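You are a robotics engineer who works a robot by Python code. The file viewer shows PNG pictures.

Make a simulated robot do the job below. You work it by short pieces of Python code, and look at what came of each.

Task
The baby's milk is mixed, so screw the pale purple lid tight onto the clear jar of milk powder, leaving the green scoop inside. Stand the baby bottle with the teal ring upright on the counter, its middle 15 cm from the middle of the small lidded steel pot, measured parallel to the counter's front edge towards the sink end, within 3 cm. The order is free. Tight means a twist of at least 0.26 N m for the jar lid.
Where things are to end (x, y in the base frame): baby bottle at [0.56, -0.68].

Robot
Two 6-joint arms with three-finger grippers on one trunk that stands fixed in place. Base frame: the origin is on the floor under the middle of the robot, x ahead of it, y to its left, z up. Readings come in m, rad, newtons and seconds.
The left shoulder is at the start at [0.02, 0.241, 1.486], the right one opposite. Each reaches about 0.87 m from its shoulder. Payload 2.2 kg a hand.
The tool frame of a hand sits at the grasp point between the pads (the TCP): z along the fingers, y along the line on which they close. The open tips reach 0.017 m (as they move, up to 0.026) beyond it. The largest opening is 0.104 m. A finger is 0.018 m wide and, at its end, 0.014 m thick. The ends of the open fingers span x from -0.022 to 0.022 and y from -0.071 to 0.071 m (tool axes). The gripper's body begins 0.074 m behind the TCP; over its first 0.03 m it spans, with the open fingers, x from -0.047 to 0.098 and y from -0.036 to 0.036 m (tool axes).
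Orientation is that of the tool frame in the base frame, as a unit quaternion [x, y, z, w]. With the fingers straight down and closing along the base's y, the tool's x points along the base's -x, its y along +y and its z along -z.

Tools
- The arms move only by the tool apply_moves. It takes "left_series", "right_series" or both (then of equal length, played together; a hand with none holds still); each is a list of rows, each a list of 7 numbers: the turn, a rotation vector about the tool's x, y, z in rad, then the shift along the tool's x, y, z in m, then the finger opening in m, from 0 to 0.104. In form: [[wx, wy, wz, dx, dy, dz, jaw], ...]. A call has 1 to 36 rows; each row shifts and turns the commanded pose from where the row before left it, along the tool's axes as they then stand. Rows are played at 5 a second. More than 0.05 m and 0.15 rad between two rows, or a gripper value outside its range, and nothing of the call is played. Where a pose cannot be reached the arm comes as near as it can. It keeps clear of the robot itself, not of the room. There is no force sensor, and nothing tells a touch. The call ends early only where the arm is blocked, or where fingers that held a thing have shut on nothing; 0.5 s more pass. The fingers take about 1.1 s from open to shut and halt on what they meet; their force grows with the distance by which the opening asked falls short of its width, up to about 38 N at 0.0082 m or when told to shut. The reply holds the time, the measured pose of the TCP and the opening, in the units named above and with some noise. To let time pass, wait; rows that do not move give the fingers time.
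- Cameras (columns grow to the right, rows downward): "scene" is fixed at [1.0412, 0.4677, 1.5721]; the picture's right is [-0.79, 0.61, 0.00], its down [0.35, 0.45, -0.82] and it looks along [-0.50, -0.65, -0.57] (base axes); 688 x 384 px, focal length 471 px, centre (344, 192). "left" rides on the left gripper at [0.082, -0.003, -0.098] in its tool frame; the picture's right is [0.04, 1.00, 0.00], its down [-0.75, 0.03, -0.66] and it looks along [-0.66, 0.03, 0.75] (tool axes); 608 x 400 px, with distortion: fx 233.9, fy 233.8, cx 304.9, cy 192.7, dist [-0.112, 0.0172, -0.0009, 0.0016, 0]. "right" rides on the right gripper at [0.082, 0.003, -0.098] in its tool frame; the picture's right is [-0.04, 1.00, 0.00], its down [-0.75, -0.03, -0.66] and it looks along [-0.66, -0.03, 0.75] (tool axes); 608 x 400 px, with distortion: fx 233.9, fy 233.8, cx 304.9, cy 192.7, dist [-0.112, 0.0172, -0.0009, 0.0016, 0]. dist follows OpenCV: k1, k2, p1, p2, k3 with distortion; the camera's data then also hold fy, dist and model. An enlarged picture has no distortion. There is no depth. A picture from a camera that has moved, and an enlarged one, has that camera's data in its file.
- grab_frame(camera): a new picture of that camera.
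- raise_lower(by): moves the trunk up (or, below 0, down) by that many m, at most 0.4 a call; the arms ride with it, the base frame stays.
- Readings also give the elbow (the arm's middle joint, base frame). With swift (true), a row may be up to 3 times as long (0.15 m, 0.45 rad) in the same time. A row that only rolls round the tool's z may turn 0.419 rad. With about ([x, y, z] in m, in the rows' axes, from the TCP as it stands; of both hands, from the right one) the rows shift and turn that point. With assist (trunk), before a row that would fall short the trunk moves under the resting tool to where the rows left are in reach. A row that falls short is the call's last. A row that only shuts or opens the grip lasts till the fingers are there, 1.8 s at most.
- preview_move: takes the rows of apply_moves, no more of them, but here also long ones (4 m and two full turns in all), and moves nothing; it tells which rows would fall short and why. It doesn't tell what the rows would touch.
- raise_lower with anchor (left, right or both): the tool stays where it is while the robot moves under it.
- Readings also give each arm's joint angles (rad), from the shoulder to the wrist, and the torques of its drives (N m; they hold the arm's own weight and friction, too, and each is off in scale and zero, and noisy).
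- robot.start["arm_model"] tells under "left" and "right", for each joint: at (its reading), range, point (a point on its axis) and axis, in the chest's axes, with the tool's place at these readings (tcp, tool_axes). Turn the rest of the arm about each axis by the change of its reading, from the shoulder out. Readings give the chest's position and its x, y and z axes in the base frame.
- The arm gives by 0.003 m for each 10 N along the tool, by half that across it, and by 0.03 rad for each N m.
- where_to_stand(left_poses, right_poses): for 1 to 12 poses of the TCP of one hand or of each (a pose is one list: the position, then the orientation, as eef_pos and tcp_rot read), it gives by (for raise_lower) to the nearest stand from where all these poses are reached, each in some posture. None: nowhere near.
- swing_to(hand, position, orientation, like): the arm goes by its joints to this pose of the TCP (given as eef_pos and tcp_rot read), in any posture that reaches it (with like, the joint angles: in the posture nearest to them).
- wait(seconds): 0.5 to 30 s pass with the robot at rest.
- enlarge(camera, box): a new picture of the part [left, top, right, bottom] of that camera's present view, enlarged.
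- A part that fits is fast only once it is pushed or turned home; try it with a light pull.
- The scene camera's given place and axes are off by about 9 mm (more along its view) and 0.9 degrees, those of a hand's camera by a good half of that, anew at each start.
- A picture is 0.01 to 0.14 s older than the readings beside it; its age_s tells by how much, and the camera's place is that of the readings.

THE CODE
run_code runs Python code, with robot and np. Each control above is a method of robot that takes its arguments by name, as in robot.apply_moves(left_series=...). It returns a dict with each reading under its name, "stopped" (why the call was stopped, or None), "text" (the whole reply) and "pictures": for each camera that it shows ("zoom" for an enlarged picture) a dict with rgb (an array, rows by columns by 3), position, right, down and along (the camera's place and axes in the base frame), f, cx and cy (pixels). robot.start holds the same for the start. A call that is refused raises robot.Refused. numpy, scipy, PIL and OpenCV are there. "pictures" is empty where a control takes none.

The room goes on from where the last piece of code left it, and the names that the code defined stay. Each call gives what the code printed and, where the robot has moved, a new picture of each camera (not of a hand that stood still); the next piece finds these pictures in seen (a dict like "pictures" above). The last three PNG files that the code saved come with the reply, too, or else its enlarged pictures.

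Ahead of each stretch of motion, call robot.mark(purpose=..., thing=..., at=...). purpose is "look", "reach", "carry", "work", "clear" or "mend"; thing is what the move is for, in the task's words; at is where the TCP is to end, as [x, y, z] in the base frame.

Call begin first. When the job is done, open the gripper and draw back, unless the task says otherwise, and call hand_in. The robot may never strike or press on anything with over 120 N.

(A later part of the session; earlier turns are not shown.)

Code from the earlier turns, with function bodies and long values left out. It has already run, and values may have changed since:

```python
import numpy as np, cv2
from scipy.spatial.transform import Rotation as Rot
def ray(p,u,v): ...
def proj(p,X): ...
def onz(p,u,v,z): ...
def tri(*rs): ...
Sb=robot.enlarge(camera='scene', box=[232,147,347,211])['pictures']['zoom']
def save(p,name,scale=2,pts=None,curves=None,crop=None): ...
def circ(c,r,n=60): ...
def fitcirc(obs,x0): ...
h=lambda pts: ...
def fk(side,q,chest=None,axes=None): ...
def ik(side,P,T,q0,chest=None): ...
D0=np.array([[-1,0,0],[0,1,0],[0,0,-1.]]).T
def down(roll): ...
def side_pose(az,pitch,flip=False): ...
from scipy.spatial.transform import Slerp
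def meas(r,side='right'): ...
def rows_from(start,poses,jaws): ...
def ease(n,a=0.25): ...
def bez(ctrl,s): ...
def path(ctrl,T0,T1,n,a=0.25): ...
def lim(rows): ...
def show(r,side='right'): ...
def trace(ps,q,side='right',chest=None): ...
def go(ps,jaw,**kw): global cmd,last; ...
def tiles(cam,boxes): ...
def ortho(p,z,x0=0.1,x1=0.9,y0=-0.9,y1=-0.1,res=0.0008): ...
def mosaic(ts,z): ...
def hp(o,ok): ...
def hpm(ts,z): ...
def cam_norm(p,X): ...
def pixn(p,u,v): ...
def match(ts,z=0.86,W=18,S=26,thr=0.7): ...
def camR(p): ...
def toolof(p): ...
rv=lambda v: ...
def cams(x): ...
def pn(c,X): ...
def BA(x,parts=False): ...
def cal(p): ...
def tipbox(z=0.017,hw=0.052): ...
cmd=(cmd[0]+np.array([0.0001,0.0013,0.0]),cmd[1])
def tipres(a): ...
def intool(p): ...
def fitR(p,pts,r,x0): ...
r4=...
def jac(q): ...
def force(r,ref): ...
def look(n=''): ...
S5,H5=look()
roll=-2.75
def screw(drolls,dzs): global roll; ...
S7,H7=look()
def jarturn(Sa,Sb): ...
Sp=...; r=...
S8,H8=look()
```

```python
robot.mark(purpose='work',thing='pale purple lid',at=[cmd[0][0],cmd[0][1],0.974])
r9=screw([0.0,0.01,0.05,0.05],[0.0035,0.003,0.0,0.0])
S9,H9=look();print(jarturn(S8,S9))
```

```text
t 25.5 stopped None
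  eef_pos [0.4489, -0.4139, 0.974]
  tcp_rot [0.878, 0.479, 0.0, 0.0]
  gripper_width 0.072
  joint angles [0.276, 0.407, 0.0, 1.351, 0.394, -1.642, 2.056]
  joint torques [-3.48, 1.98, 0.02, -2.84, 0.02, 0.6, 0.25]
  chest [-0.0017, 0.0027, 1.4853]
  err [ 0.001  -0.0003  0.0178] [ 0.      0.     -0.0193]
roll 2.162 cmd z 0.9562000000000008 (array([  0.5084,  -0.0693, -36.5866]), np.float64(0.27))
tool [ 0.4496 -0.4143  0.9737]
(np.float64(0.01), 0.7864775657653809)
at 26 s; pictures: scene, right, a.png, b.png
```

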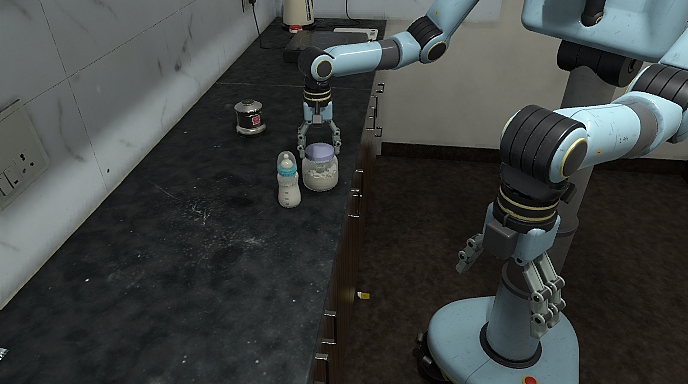

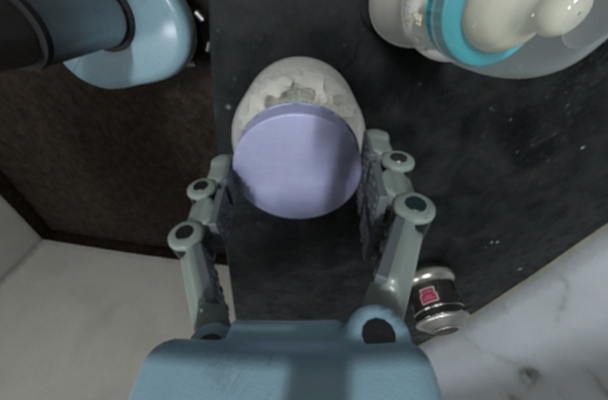

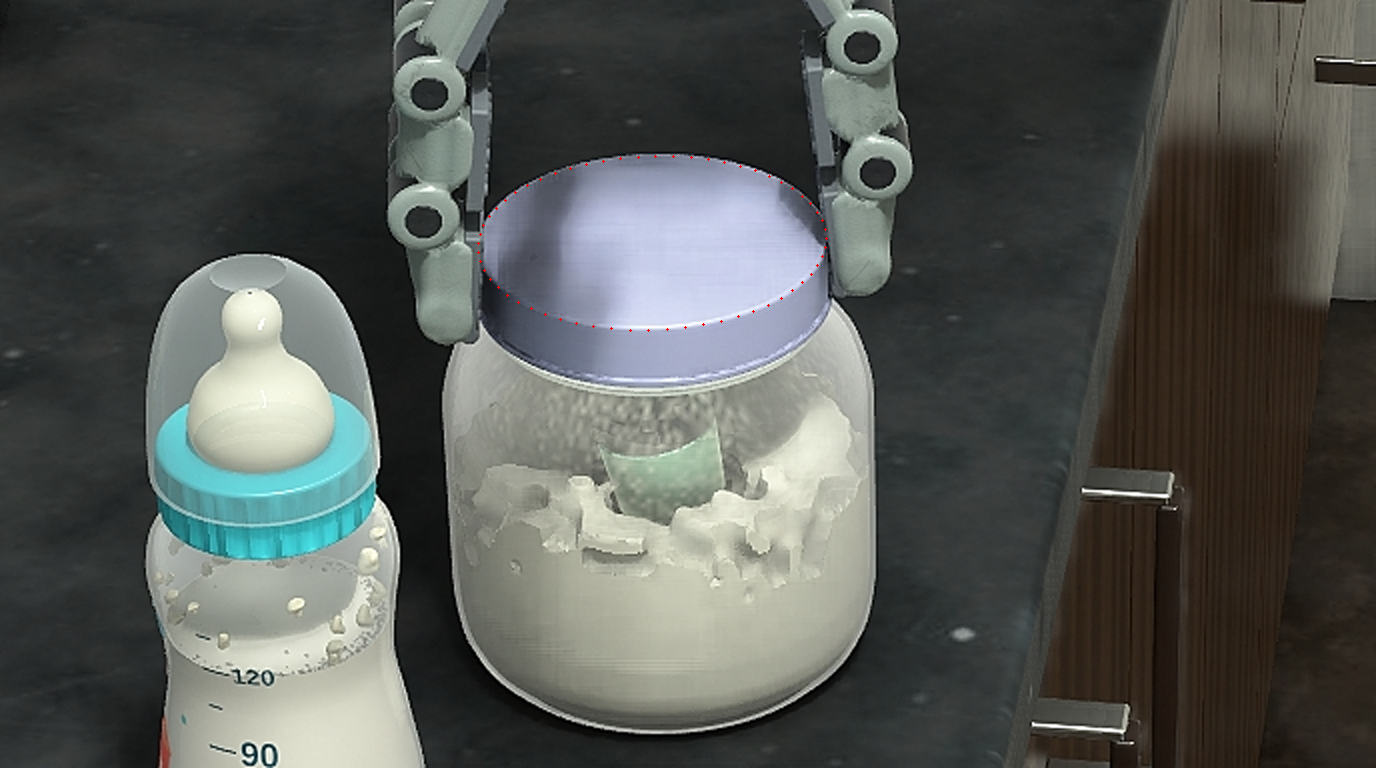

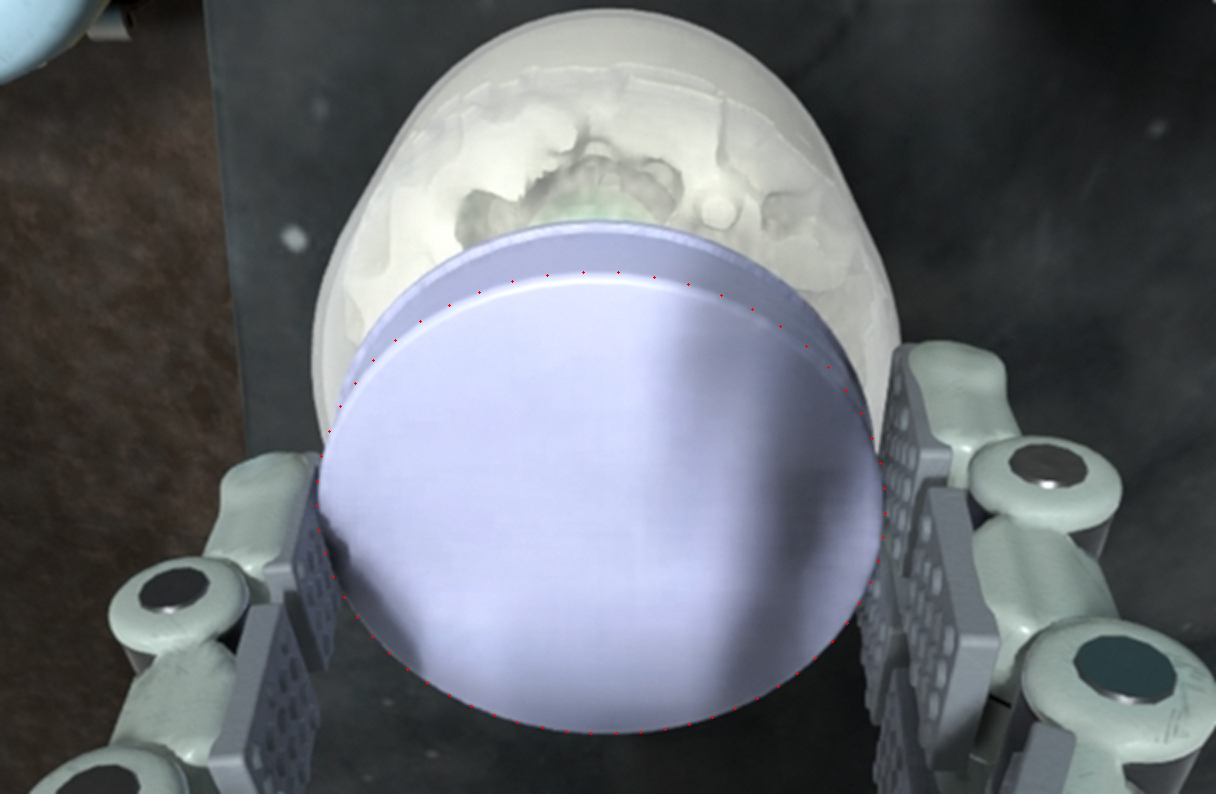

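```python
robot.mark(purpose='work',thing='pale purple lid',at=[cmd[0][0],cmd[0][1],0.974])
Sp=S9
for k in range(3):
    r=screw([0.075,0.075],[0,0])
    Sn=robot.enlarge(camera='scene', box=[265,130,380,194])['pictures']['zoom'];jt=jarturn(Sp,Sn);print('jar turn',jt);Sp=Sn
    if r['stopped'] or abs(r['right_joint torques'][6])>0.45 or abs(jt[0])>0.04 or jt[1]<0.4: break
S10,H10=look()
```

```text
t 27.7 stopped None
  eef_pos [0.4489, -0.4137, 0.974]
  tcp_rot [0.911, 0.413, -0.001, 0.001]
  gripper_width 0.072
  joint angles [0.279, 0.405, 0.0, 1.346, 0.387, -1.644, 2.203]
  joint torques [-0.87, 1.29, 0.11, -2.39, -0.04, 1.15, 0.39]
  chest [-0.0034, 0.0018, 1.4856]
  err [ 0.001  -0.0001  0.0178] [-0.001  -0.0026 -0.0217]
roll 2.3120000000000003 cmd z 0.9562000000000008 (array([  3.4663,  -0.1841, -36.1933]), np.float64(0.41000000000000003))
jar turn (np.float64(0.11), 0.5486948490142822)
tool [ 0.4485 -0.4134  0.9752]
at 29 s; pictures: scene, right, a.png, b.png
```

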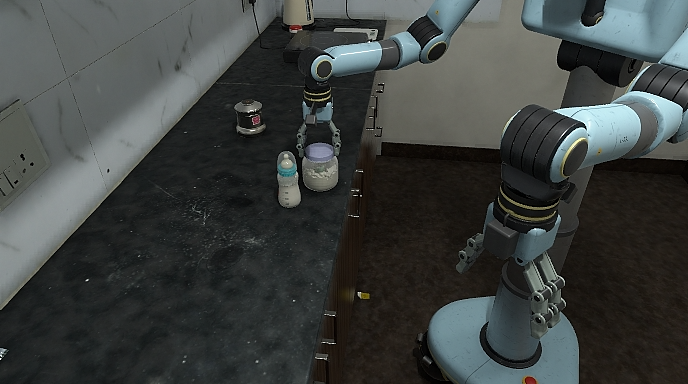

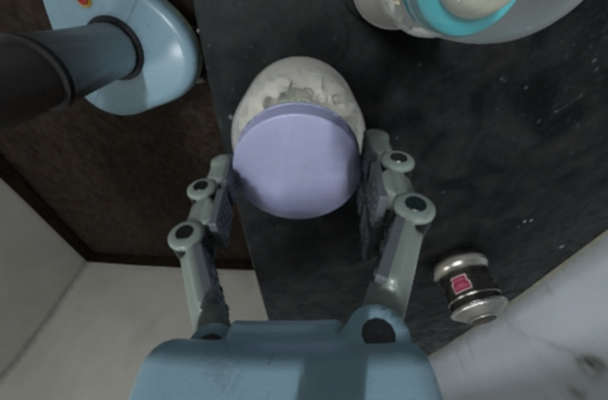

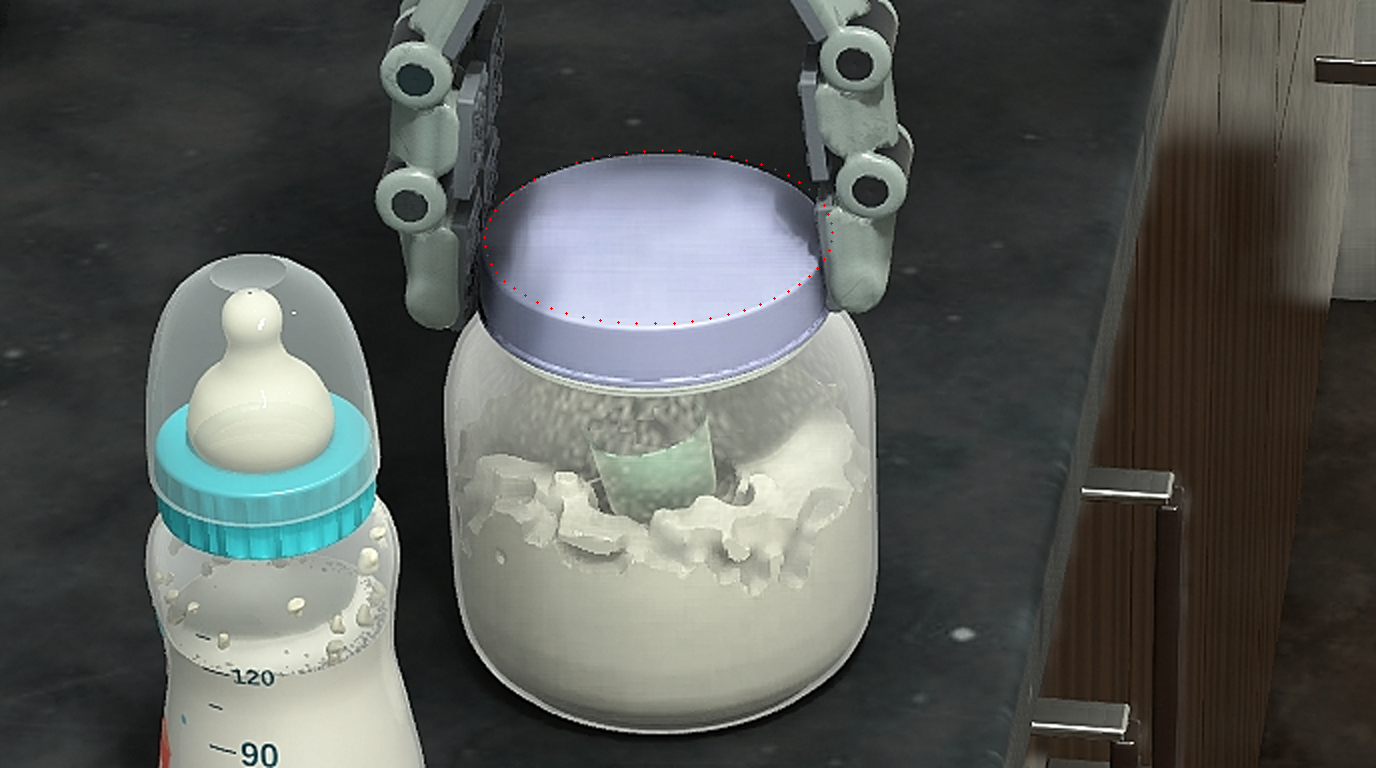

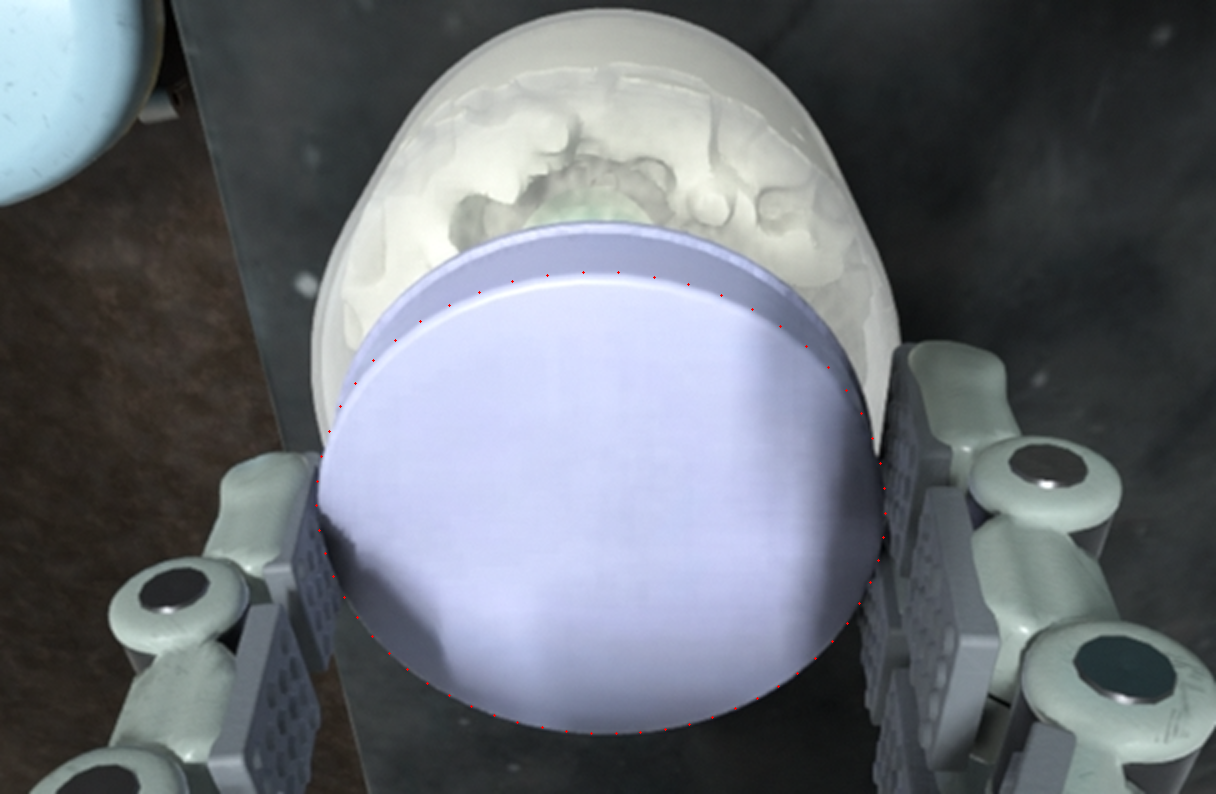

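```python
for i in range(3):
    w=robot.wait(seconds=0.5);P,T=meas(w);print(w['right_joint torques'],Rot.from_matrix(cmd[1].T@T).as_rotvec(),force(w,r4))
print('jar total',jarturn(S5,S8),jarturn(S8,S10))
BOT=np.array([0.5605,-0.391]);GOAL=np.array([0.562,-0.680]);ZC=0.8644
print('goal from pot',np.array([0.4583,-0.786])+0.15*np.array([.7071,.7071]))
# bottle profile from the scene picture
c=cal(Sb)
for z in np.arange(0,0.155,0.01):
    u,v=(proj(c,[*BOT,ZC+z])[0]+.5)*2;print(round(z,3),round(u),round(v),'mm/px',round(((np.r_[BOT,ZC+z]-c['position'])@c['along'])/c['f']/2*1000,4))
qn=last['right_joint angles']
for pitch in (0.6,0.8,1.0,1.15):
  for flip in (False,True):
    for P,az in (([*BOT,0.945],-0.2),([*BOT,0.945],-0.7),([*GOAL,0.945],-0.7)):
        q,e=ik('right',np.array(P),side_pose(az,pitch,flip),[0.4,0.4,0,1.2,0.3,-1,0 if not flip else 2.9]);print(pitch,flip,P,az,q,round(e,4), side_pose(az,pitch,flip)[2,0].round(2))
```

```text
[-1.22, 1.28, 0.0, -2.54, -0.07, 0.83, -0.01] [-0.0018 -0.0008 -0.0002] (array([  2.0932,  -0.0153, -35.5756]), np.float64(0.01))
[-2.35, 1.48, -0.1, -2.81, 0.0, 0.46, -0.03] [-0.0045  0.0002 -0.0002] (array([  0.2798,   0.2203, -35.4549]), np.float64(-0.009999999999999998))
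[-2.66, 1.35, 0.0, -2.8, -0.03, 0.45, -0.04] [-0.0045  0.0002 -0.0002] (array([  0.1887,   0.2327, -35.6822]), np.float64(-0.02))
jar total (np.float64(0.21), 0.596767783164978) (np.float64(0.12), 0.5291735529899597)
goal from pot [ 0.5644 -0.6799]
0.0 696 659 mm/px 0.2115
0.01 693 620 mm/px 0.2105
0.02 689 582 mm/px 0.2094
0.03 686 543 mm/px 0.2084
0.04 682 503 mm/px 0.2074
0.05 679 463 mm/px 0.2064
0.06 675 423 mm/px 0.2054
0.07 672 382 mm/px 0.2044
0.08 668 341 mm/px 0.2033
0.09 665 300 mm/px 0.2023
0.1 661 258 mm/px 0.2013
0.11 657 215 mm/px 0.2003
0.12 654 173 mm/px 0.1993
0.13 650 129 mm/px 0.1983
0.14 646 86 mm/px 0.1972
0.15 642 42 mm/px 0.1962
0.6 False [np.float64(0.5605), np.float64(-0.391), 0.945] -0.2 [ 0.1085  0.2455  0.      1.2501 -0.0042 -0.4117 -2.8393] 0.0 0.83
0.6 False [np.float64(0.5605), np.float64(-0.391), 0.945] -0.7 [ 0.2141  0.0738  0.      1.157  -0.8047 -0.7288 -1.9885] 0.0 0.83
0.6 False [np.float64(0.562), np.float64(-0.68), 0.945] -0.7 [ 0.6707  0.5102  0.      0.1839 -0.9263 -0.0682 -1.6888] 0.0075 0.83
0.6 True [np.float64(0.5605), np.float64(-0.391), 0.945] -0.2 [ 0.1083  0.2454  0.      1.2499 -0.0045 -0.4114  0.3024] 0.0 -0.83
0.6 True [np.float64(0.5605), np.float64(-0.391), 0.945] -0.7 [ 0.2141  0.0736  0.      1.1567 -0.8052 -0.7286  1.1536] 0.0 -0.83
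0.6 True [np.float64(0.562), np.float64(-0.68), 0.945] -0.7 [ 0.6706  0.5101  0.      0.1839 -0.9284 -0.0682  1.455 ] 0.0075 -0.83
0.8 False [np.float64(0.5605), np.float64(-0.391), 0.945] -0.2 [ 0.1703  0.2613  0.      1.2734  0.1237 -0.6902 -2.9476] 0.0 0.7
0.8 False [np.float64(0.5605), np.float64(-0.391), 0.945] -0.7 [ 0.2589  0.1117  0.      1.1962 -0.4724 -0.8905 -2.2425] 0.0 0.7
0.8 False [np.float64(0.562), np.float64(-0.68), 0.945] -0.7 [ 0.7303  0.5371  0.      0.184   0.2558 -0.2653 -2.891 ] 0.0096 0.7
0.8 True [np.float64(0.5605), np.float64(-0.391), 0.945] -0.2 [ 0.1701  0.2612  0.      1.2734  0.1235 -0.69    0.1941] 0.0 -0.7
0.8 True [np.float64(0.5605), np.float64(-0.391), 0.945] -0.7 [ 0.2588  0.1115  0.      1.1961 -0.4727 -0.8904  0.8993] 0.0 -0.7
0.8 True [np.float64(0.562), np.float64(-0.68), 0.945] -0.7 [ 0.7301  0.5369  0.      0.1839  0.2556 -0.2651  0.2509] 0.0096 -0.7
1.0 False [np.float64(0.5605), np.float64(-0.391), 0.945] -0.2 [ 0.265   0.2677  0.      1.2288  0.1832 -0.9377 -3.002 ] 0.0003 0.54
1.0 False [np.float64(0.5605), np.float64(-0.391), 0.945] -0.7 [ 0.3334  0.1533  0.      1.1671 -0.2336 -1.0603 -2.3897] 0.0 0.54
1.0 False [np.float64(0.562), np.float64(-0.68), 0.945] -0.7 [ 0.7807  0.5586  0.      0.1877  0.3494 -0.4838 -3.002 ] 0.021 0.54
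1.0 True [np.float64(0.5605), np.float64(-0.391), 0.945] -0.2 [ 0.265   0.2681  0.      1.2285  0.185  -0.9375  0.1376] 0.0 -0.54
1.0 True [np.float64(0.5605), np.float64(-0.391), 0.945] -0.7 [ 0.3332  0.1532  0.      1.1672 -0.2338 -1.0602  0.752 ] 0.0 -0.54
1.0 True [np.float64(0.562), np.float64(-0.68), 0.945] -0.7 [ 0.7824  0.559   0.      0.1839  0.3544 -0.482   0.1332] 0.021 -0.54
1.15 False [np.float64(0.5605), np.float64(-0.391), 0.945] -0.2 [ 0.3492  0.2598  0.      1.1598  0.1816 -1.0986 -3.002 ] 0.0057 0.41
1.15 False [np.float64(0.5605), np.float64(-0.391), 0.945] -0.7 [ 0.4066  0.1832  0.      1.0989 -0.0906 -1.1739 -2.4646] 0.0 0.41
1.15 False [np.float64(0.562), np.float64(-0.68), 0.945] -0.7 [ 0.8039  0.5679  0.      0.2051  0.3471 -0.6307 -3.002 ] 0.034 0.41
1.15 True [np.float64(0.5605), np.float64(-0.391), 0.945] -0.2 [ 0.355   0.2672  0.      1.1479  0.2087 -1.0968  0.1027] 0.0 -0.41
1.15 True [np.float64(0.5605), np.float64(-0.391), 0.945] -0.7 [ 0.4063  0.1831  0.      1.0992 -0.0908 -1.1739  0.6771] 0.0 -0.41
1.15 True [np.float64(0.562), np.float64(-0.68), 0.945] -0.7 [ 0.8141  0.5716  0.      0.1839  0.3742 -0.621   0.1018] 0.0338 -0.41
at 34 s; pictures: scene
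```

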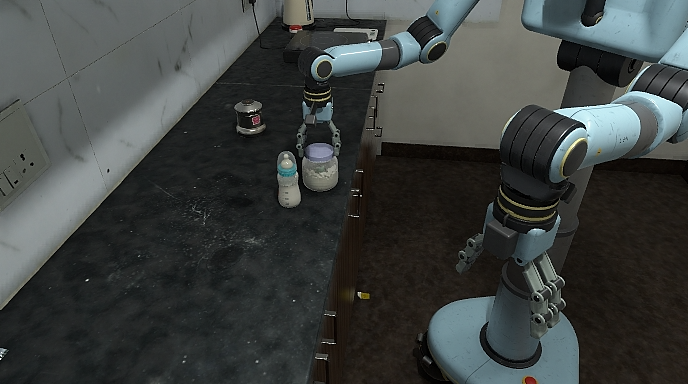

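```python
S11,H11=look()
def shift(Sa,Sb,box,m=25):
    f=lambda S:(lambda g:cv2.GaussianBlur(g,(0,0),1)-cv2.GaussianBlur(g,(0,0),5))(cv2.cvtColor(S['rgb'],cv2.COLOR_RGB2GRAY).astype(np.float32))
    l,t,r,b=box;a,bb=f(Sa),f(Sb);c=cv2.matchTemplate(bb[t-10:b+10,l-m:r+m],a[t:b,l:r],cv2.TM_CCOEFF_NORMED)
    i,j=np.unravel_index(c.argmax(),c.shape)
    dj=(c[i,j-1]-c[i,j+1])/(2*(c[i,j-1]-2*c[i,j]+c[i,j+1])) if 0<j<2*m else 0
    return round(j+dj-m,2),i-10,round(float(c.max()),2)
for n,(a,b) in dict(s8_9=(S8,S9),s9_p=(S9,Sp),sp_10=(Sp,S10),s10_11=(S10,S11)).items(): print(n,'jar',shift(a,b,(285,255,385,295)),'finger',shift(a,b,(415,80,455,115)))
for n,(a,b) in dict(h8_9=(H8,H9),h9_10=(H9,H10),h10_11=(H10,H11)).items(): print(n,shift(a,b,(260,50,370,100)))
for H in (H8,H9,H10,H11): print(Rot.from_matrix(D0.T@toolof(H)[1]).as_rotvec())
```

```text
tool [ 0.4502 -0.4142  0.9735]
s8_9 jar (np.float64(-1.53), np.int64(0), 0.92) finger (np.float64(-0.13), np.int64(6), 0.93)
s9_p jar (np.float64(-10.47), np.int64(0), 0.69) finger (np.float64(-3.02), np.int64(9), 0.92)
sp_10 jar (np.float64(-0.49), np.int64(0), 0.95) finger (np.float64(-0.25), np.int64(0), 0.99)
s10_11 jar (np.float64(-1.39), np.int64(1), 0.88) finger (np.float64(-1.26), np.int64(2), 0.98)
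h8_9 (np.float64(-11.28), np.int64(2), 0.57)
h9_10 (np.float64(-3.5), np.int64(0), 0.85)
h10_11 (np.float64(-0.27), np.int64(0), 0.91)
[ 0.007  -0.001   2.0419]
[ 0.0008 -0.0015  2.1507]
[ 0.0015 -0.0013  2.3033]
[-0.0041 -0.0057  2.314 ]
at 37 s; pictures: a.png, b.png
```

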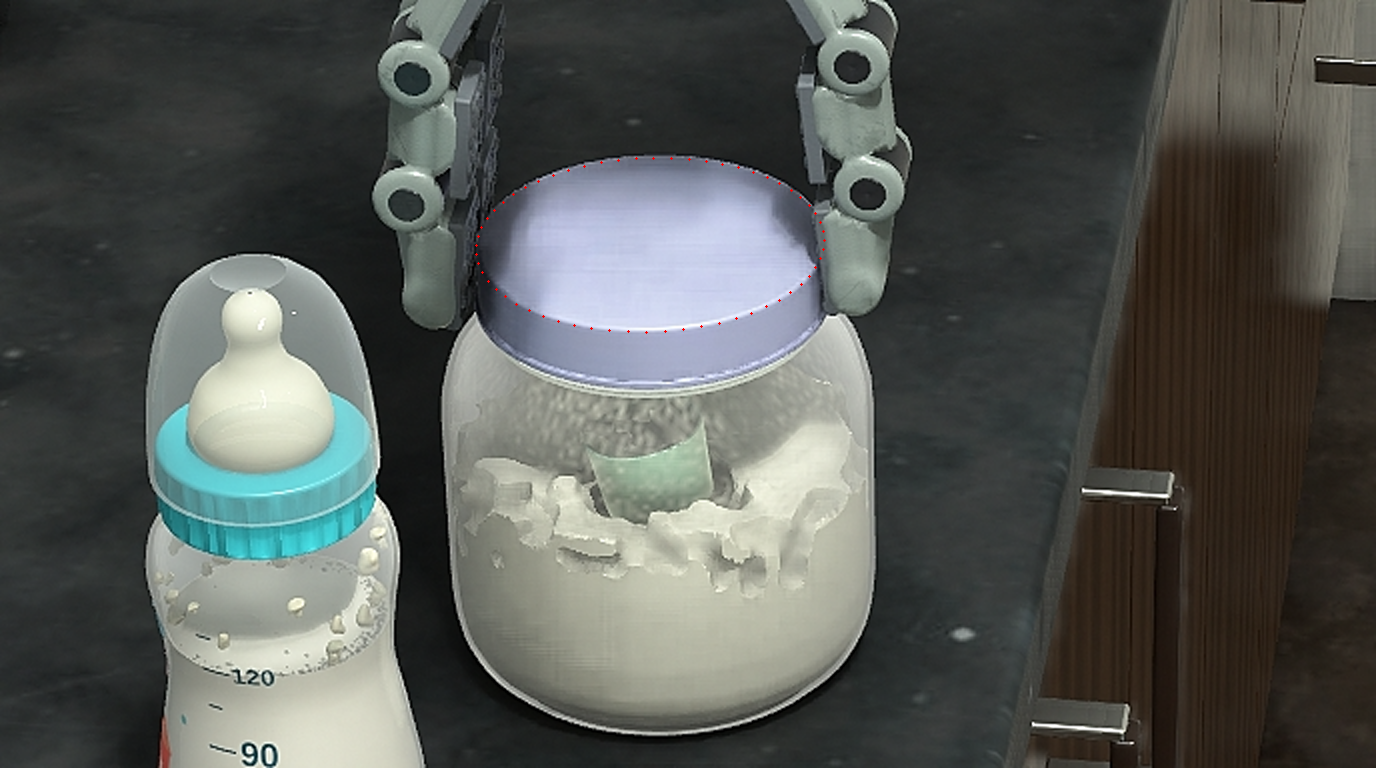

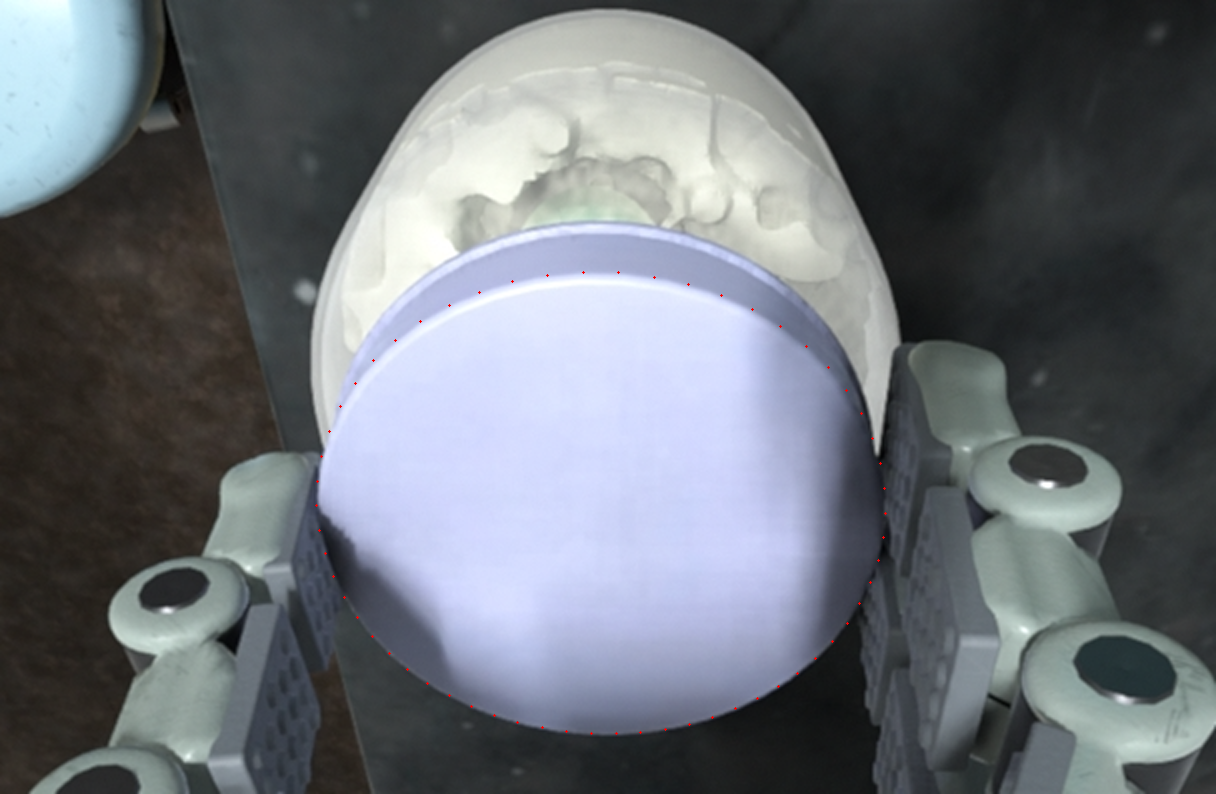

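```python
robot.mark(purpose='work',thing='pale purple lid',at=[cmd[0][0],cmd[0][1],0.974])
r12=screw([0.0,0.005,0.06],[0.003,0.003,0.0])
S12,H12=look()
print('jar',shift(S11,S12,(285,255,385,295)),'hand vs jar',shift(H11,H12,(260,50,370,100)))
```

```text
t 38.2 stopped None
  eef_pos [0.4514, -0.4139, 0.973]
  tcp_rot [0.922, 0.387, 0.006, 0.011]
  gripper_width 0.072
  joint angles [0.269, 0.401, 0.0, 1.356, 0.377, -1.621, 2.264]
  joint torques [-8.0, 1.31, 0.1, -5.4, -0.02, 0.13, 0.45]
  chest [-0.003, 0.003, 1.4855]
  err [ 0.0035 -0.0003  0.0228] [-0.0249  0.0029 -0.0302]
roll 2.3770000000000002 cmd z 0.9502000000000008 (array([ -1.2194,  -0.6536, -43.7292]), np.float64(0.47000000000000003))
tool [ 0.4505 -0.4134  0.9726]
jar (np.float64(-3.11), np.int64(1), 0.88) hand vs jar (np.float64(-5.4), np.int64(4), 0.89)
at 39 s; pictures: scene, a.png, b.png
```

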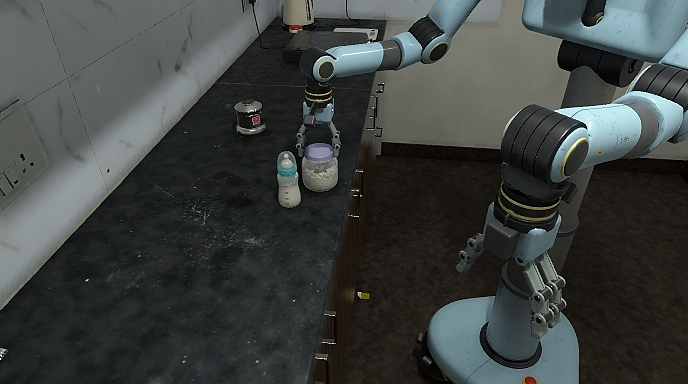

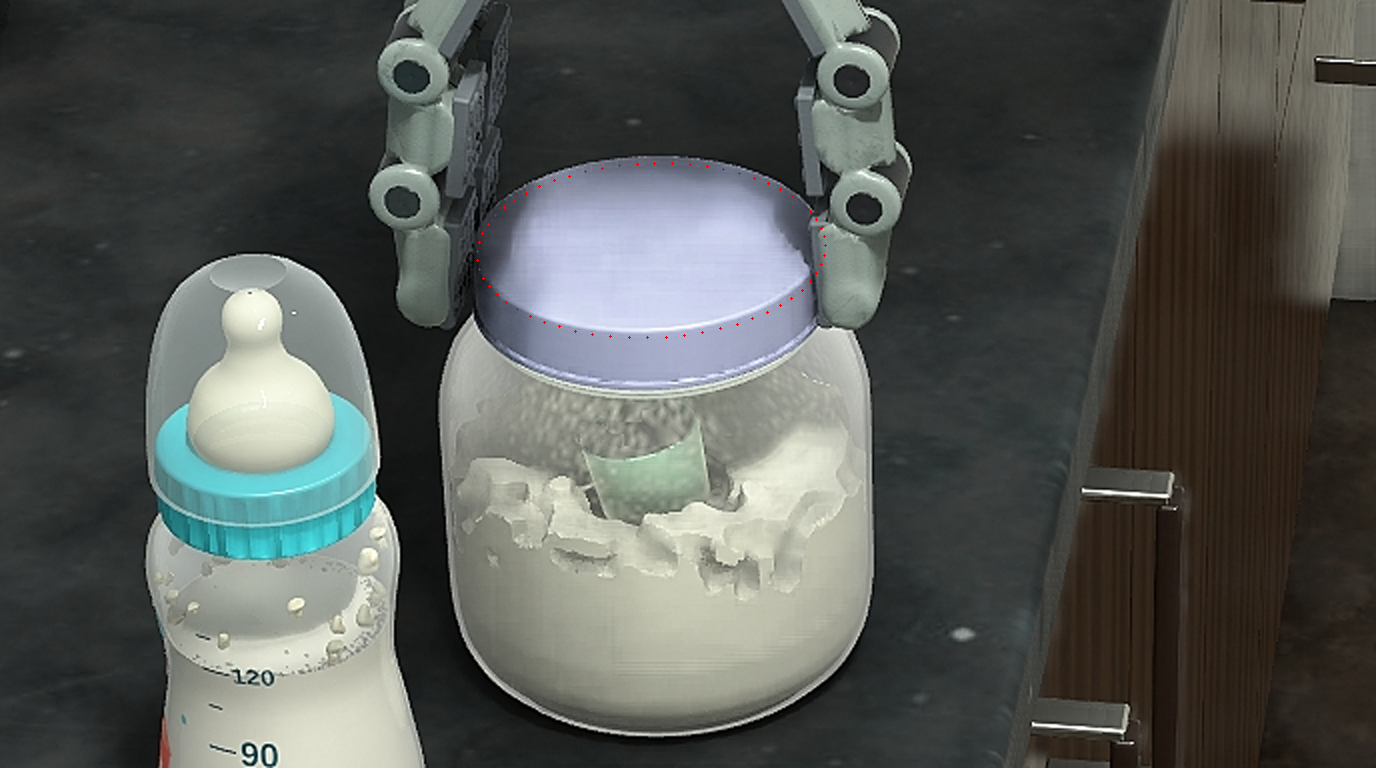

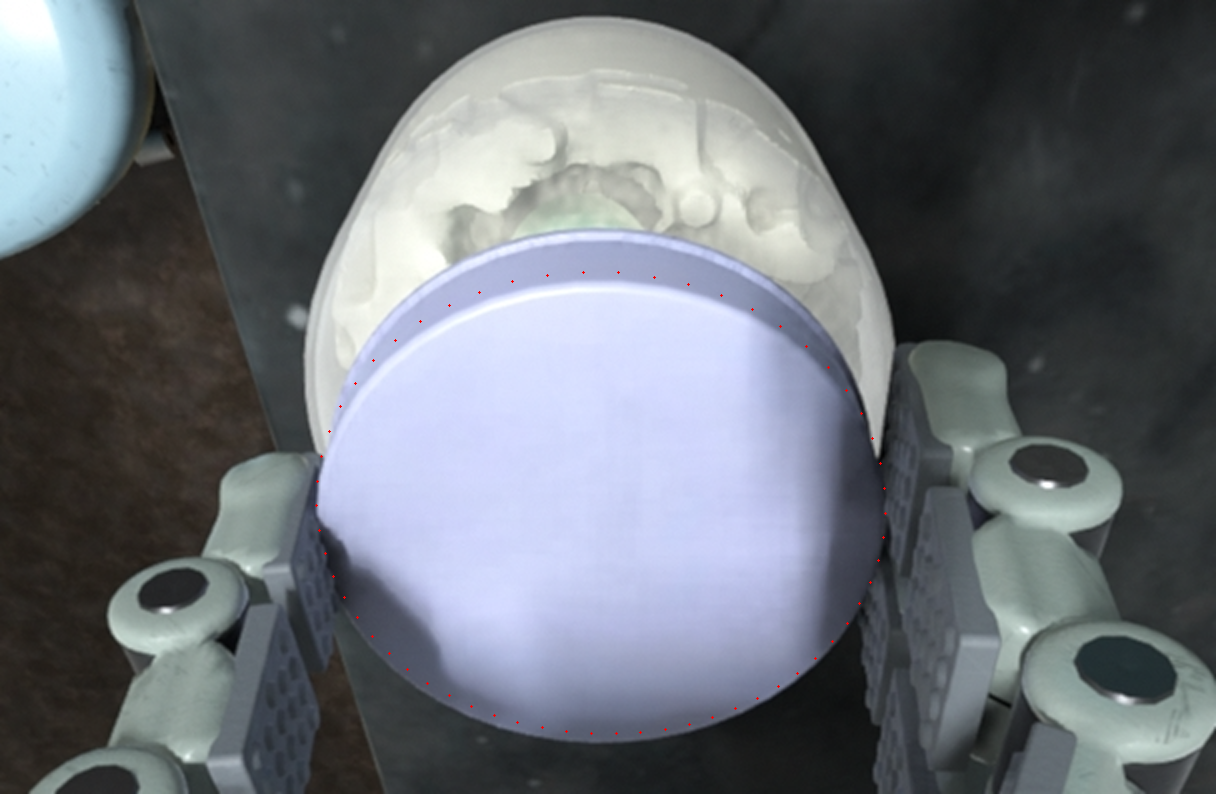

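```python
x,y=0.4492,-0.4138
robot.mark(purpose='clear',thing='pale purple lid',at=[x,y,1.012])
roll=2.36
ps=[(np.array([x,y,z]),down(roll)) for z in (0.960,0.969,0.973,0.975,0.985,1.000,1.012)]
r13=go(ps,[0.06,0.06,0.074,0.088,0.088,0.088,0.088])
S13=robot.enlarge(camera='scene', box=[265,130,380,194])['pictures']['zoom']
S13w=robot.enlarge(camera='scene', box=[200,60,440,194])['pictures']['zoom']
def box(x0,x1,y0,y1,z0,z1,n=5):
    g=np.array(np.meshgrid(np.linspace(x0,x1,n),np.linspace(y0,y1,n),np.linspace(z0,z1,n))).reshape(3,-1).T;return g
def handpts(j):
    hw=j/2
    return np.vstack([box(-.022,.022,hw,hw+.02,-.03,.021),box(-.011,.011,-hw-.02,-hw,-.03,.021),
      box(-.023,.023,hw-.006,hw+.016,-.055,-.03),box(-.011,.011,-hw-.016,-hw+.006,-.055,-.03),
      box(-.023,.023,.025,.048,-.075,-.055),box(-.011,.011,-.048,-.025,-.075,-.055),
      box(-.047,.03,-.038,.038,-.15,-.074),box(.03,.06,-.02,.02,-.15,-.09),box(.06,.125,-.03,.03,-.14,-.074),box(-.05,.05,-.05,.05,-.26,-.15)])
P,T=meas(r13)
save(cal(S13),'a.png');save(cal(S13w),'b.png',curves=[P+box(.06,.125,-.03,.03,-.14,-.074)@T.T])
```

```text
t 41.6 stopped None
  eef_pos [0.4491, -0.4148, 1.0116]
  tcp_rot [0.925, 0.379, 0.001, 0.001]
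  gripper_width 0.0877
  joint angles [0.271, 0.443, 0.0, 1.473, 0.435, -1.749, 2.323]
  joint torques [17.24, 6.42, 0.05, 5.42, 0.05, -0.12, -0.05]
  chest [0.0009, 0.0002, 1.4852]
  err [-0.0001 -0.001  -0.0004] [-0.0026  0.0011  0.0039]
at 43 s; pictures: scene, right, a.png, b.png
```

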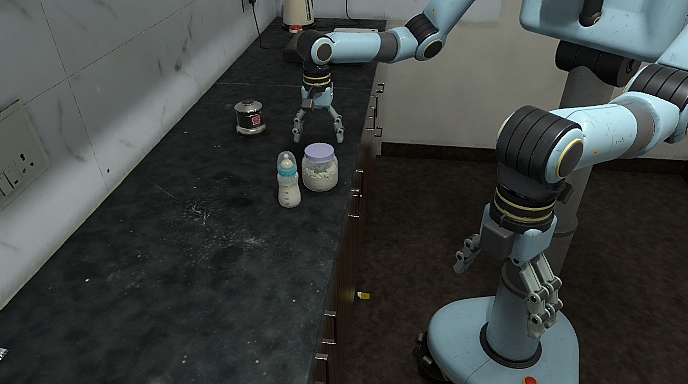

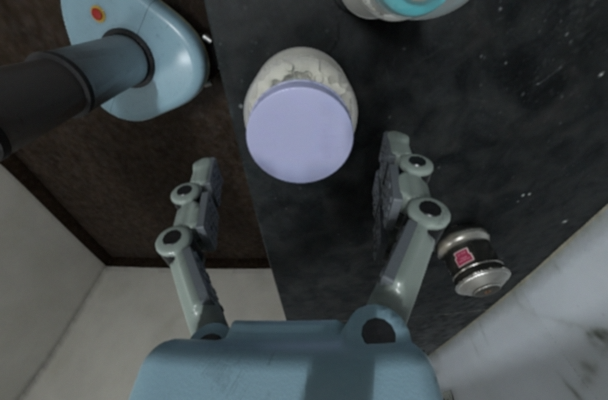

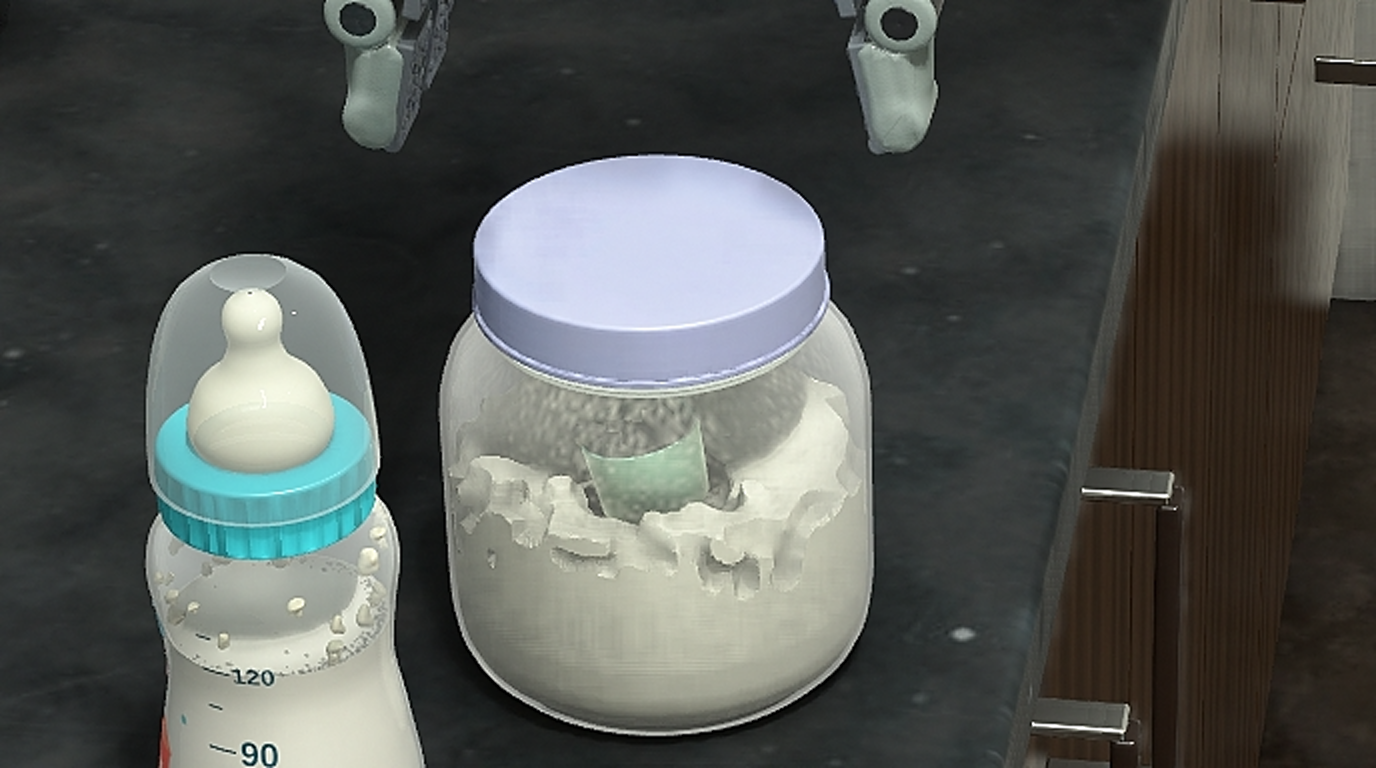

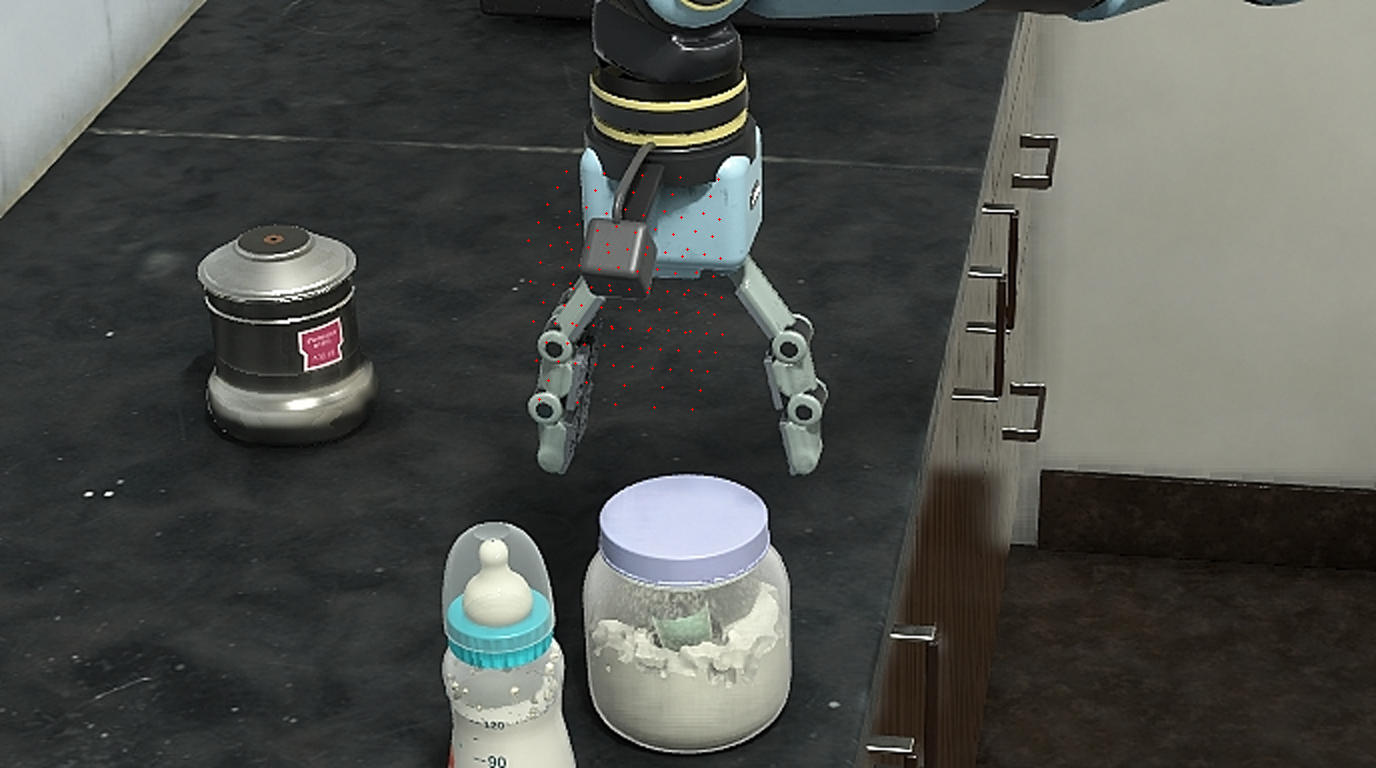

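```python
JARN=np.array([0.450,-0.415]);POT=np.array([0.4583,-0.786])
def handpts(j):
    hw=j/2
    return np.vstack([box(-.022,.022,hw,hw+.02,-.03,.021),box(-.011,.011,-hw-.02,-hw,-.03,.021),
      box(-.023,.023,hw-.006,hw+.016,-.055,-.03),box(-.011,.011,-hw-.016,-hw+.006,-.055,-.03),
      box(-.023,.023,.025,.048,-.075,-.055),box(-.011,.011,-.048,-.025,-.075,-.055),
      box(-.047,.03,-.038,.038,-.15,-.074),box(.03,.07,-.012,.015,-.15,-.10),box(.068,.115,-.016,.02,-.135,-.085),box(-.05,.05,-.05,.05,-.26,-.15)])
def cyl(X,c,r,zt):
    a=np.hypot(X[:,0]-c[0],X[:,1]-c[1])-r;b=X[:,2]-zt
    return np.where((a<0)&(b<0),np.maximum(a,b),np.hypot(np.maximum(a,0),np.maximum(b,0))).min()
def clear(ps,jaws,bot):
    if np.isscalar(jaws): jaws=[jaws]*len(ps)
    o=[]
    for (p,t),j in zip(ps,jaws):
        X=p+handpts(j)@t.T
        o.append([*p,min(cyl(X,JARN,.048,.948),cyl(X,JARN,.038,.967)),min(cyl(X,bot,.028,.955),cyl(X,bot,.024,1.0),cyl(X,bot,.016,1.011)) if bot is not None else 1,cyl(X,POT,.05,.972),X[:,2].min()-ZC])
    return np.array(o)
AZ,PI=-0.85,0.72
Tg=side_pose(AZ,PI,True);Pg=np.array([*BOT,0.936])-0.003*Tg[:,2]
c0=cmd[0]
n=16
sl=Slerp([0,1],Rot.from_matrix([cmd[1],Tg]));sr=np.r_[ease(15,0.15),1,1,1];sp=ease(18,0.2)
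ctrl=[c0,c0+[0.0,0.05,0.02],Pg-0.125*Tg[:,2],Pg]
psR=[(bez(ctrl,a),sl(min(b,1)).as_matrix()) for a,b in zip(sp,sr)]
jR=list(np.linspace(0.088,0.088,18))
print(clear(psR,jR,BOT));rows=rows_from(cmd,psR,jR);print(lim(rows));print(robot.preview_move(right_series=rows)['text'])
for az in (-0.85,-0.7,-0.55):
    Te=side_pose(az,PI,True);Pe=np.array([*GOAL,0.936])-0.003*Te[:,2]
    psC=path([Pg,Pg+[0,0,.15],Pe+[0,0,.15],Pe],Tg,Te,16)
    print(az,robot.preview_move(right_series=rows_from(cmd,psR+psC,0.088))['text'])
    print(robot.where_to_stand(right_poses=[list(p)+list(Rot.from_matrix(t).as_quat()) for p,t in [psR[-1]]+psC[1::2]])['text'])
```

```text
[[ 0.4492 -0.4124  1.0126  0.0253  0.0467  0.2647  0.1263]
 [ 0.4494 -0.4081  1.0142  0.0264  0.0397  0.2712  0.1256]
 [ 0.4503 -0.401   1.0165  0.0279  0.0293  0.2826  0.1247]
 [ 0.4525 -0.3915  1.0188  0.0301  0.0189  0.2977  0.1245]
 [ 0.456  -0.3823  1.0202  0.031   0.0126  0.3134  0.1239]
 [ 0.4606 -0.374   1.0205  0.0305  0.0118  0.3291  0.1227]
 [ 0.4664 -0.3667  1.0194  0.0287  0.012   0.3429  0.121 ]
 [ 0.4731 -0.3608  1.0171  0.0256  0.0096  0.3547  0.1185]
 [ 0.4808 -0.3563  1.0134  0.0202  0.0066  0.3526  0.1154]
 [ 0.4895 -0.3536  1.0082  0.0119  0.009   0.3466  0.1114]
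 [ 0.4989 -0.3529  1.0015  0.0039  0.006   0.3396  0.1065]
 [ 0.5091 -0.3543  0.9931 -0.0021  0.0075  0.3317  0.1005]
 [ 0.52   -0.3581  0.983  -0.0092  0.0121  0.3231  0.0901]
 [ 0.5315 -0.3645  0.9711 -0.0046  0.0156  0.3149  0.0768]
 [ 0.5433 -0.3735  0.9578 -0.0035  0.0146  0.3068  0.063 ]
 [ 0.5519 -0.3817  0.9472 -0.0013  0.0157  0.3001  0.0524]
 [ 0.5572 -0.3873  0.9403 -0.0022  0.0159  0.2955  0.0455]
 [ 0.559  -0.3893  0.938  -0.0004  0.0139  0.2939  0.0432]]
(np.float64(0.13233771722516746), np.float64(0.019890744728607114))
every row is in reach
-0.85 right hand would fall short: row 33, 34 (row 33: the arm is stretched; short by 0.014 m and 0.0 rad; the last pose is in reach with the trunk moved by -0.15 m; with assist the robot looks for a place from which the rows are in reach)
by: -0.3
-0.7 right hand would fall short: row 33 (row 33: the arm is stretched; short by 0.011 m and 0.0 rad; the last pose is in reach with the trunk moved by -0.15 m; with assist the robot looks for a place from which the rows are in reach)
by: -0.3
-0.55 right hand would fall short: row 33, 34 (row 33: the arm is stretched; short by 0.012 m and 0.0 rad; the last pose is in reach with the trunk moved by -0.15 m; with assist the robot looks for a place from which the rows are in reach)
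by: -0.3
at 43 s; pictures: scene
```

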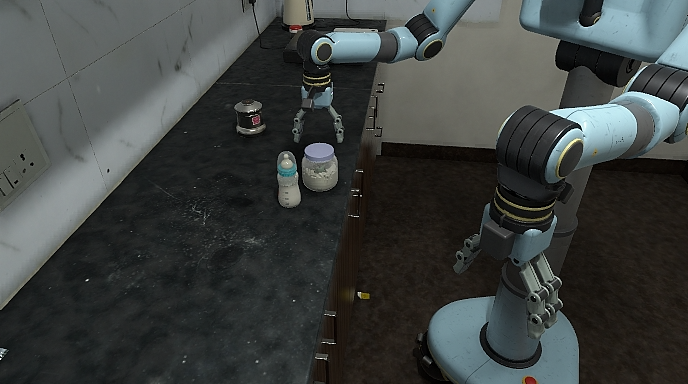

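```python
JPROF=[(.048,.934),(.046,.939),(.043,.944),(.040,.948),(.038,.967)]
BPROF=[(.028,.905),(.026,.953),(.024,.985),(.020,1.0),(.012,1.010)]
def clear(ps,jaws,bot):
    if np.isscalar(jaws): jaws=[jaws]*len(ps)
    o=[]
    for (p,t),j in zip(ps,jaws):
        X=p+handpts(j)@t.T
        o.append([*p,min(cyl(X,JARN,*a) for a in JPROF),min(cyl(X,bot,*a) for a in BPROF) if bot is not None else 1,cyl(X,POT,.05,.972),X[:,2].min()-ZC])
    return np.array(o)
save(cal(S13),'a.png',curves=[circ([*JARN,z],r) for r,z in JPROF]+[circ([*BOT,z],r) for r,z in BPROF]+[circ([*BOT,0.932],0.0238)])
for pi in (0.6,0.75,0.9):
    for az in (-0.6,-0.8,-1.0,-1.2):
        T_=side_pose(az,pi,True);P_=np.array([*BOT,0.938])
        c=clear([(P_-d*T_[:,2],T_) for d in np.arange(0,0.08,0.01)],0.070,BOT).min(0)[3:]
        print(pi,az,c,ik('right',P_,T_,[0.3,0.1,0,1.2,-.5,-.9,1],chest=[0,0,1.365])[0])
```

```text
0.6 -0.6 [-0.0032  0.0073  0.2983  0.0267] [ 0.1459  0.1407  0.      1.5977 -0.4676 -0.9608  0.7517]
0.6 -0.8 [0.003  0.0073 0.2989 0.0267] [ 0.2119  0.0629  0.      1.5217 -0.6748 -1.0724  0.9338]
0.6 -1.0 [0.0075 0.0073 0.3022 0.0267] [ 0.2944  0.0064  0.      1.4117 -0.836  -1.1953  1.1106]
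0.6 -1.2 [0.0088 0.0073 0.3081 0.0267] [ 0.3936 -0.0281  0.      1.2672 -0.9454 -1.3275  1.2861]
0.75 -0.6 [0.0023 0.0057 0.2985 0.0432] [ 0.2025  0.1719  0.      1.5983 -0.3066 -1.1245  0.6614]
0.75 -0.8 [0.0047 0.0057 0.2993 0.0432] [ 0.2607  0.1004  0.      1.5309 -0.493  -1.2126  0.8402]
0.75 -1.0 [0.0089 0.0057 0.3027 0.0432] [ 0.3329  0.0467  0.      1.4338 -0.6429 -1.3084  1.0186]
0.75 -1.2 [0.009  0.0057 0.3087 0.0432] [ 0.4189  0.0118  0.      1.3074 -0.7504 -1.4112  1.1993]
0.9 -0.6 [0.0091 0.005  0.2989 0.0435] [ 0.2701  0.2034  0.      1.5688 -0.1718 -1.2787  0.6048]
0.9 -0.8 [0.0083 0.005  0.2999 0.0435] [ 0.3193  0.1418  0.      1.5113 -0.3313 -1.3478  0.7826]
0.9 -1.0 [0.0098 0.005  0.3036 0.0435] [ 0.3803  0.0936  0.      1.4285 -0.4624 -1.4215  0.9612]
0.9 -1.2 [0.0091 0.005  0.3097 0.0435] [ 0.4525  0.0602  0.      1.3214 -0.5602 -1.4993  1.1432]
at 43 s; pictures: a.png
```

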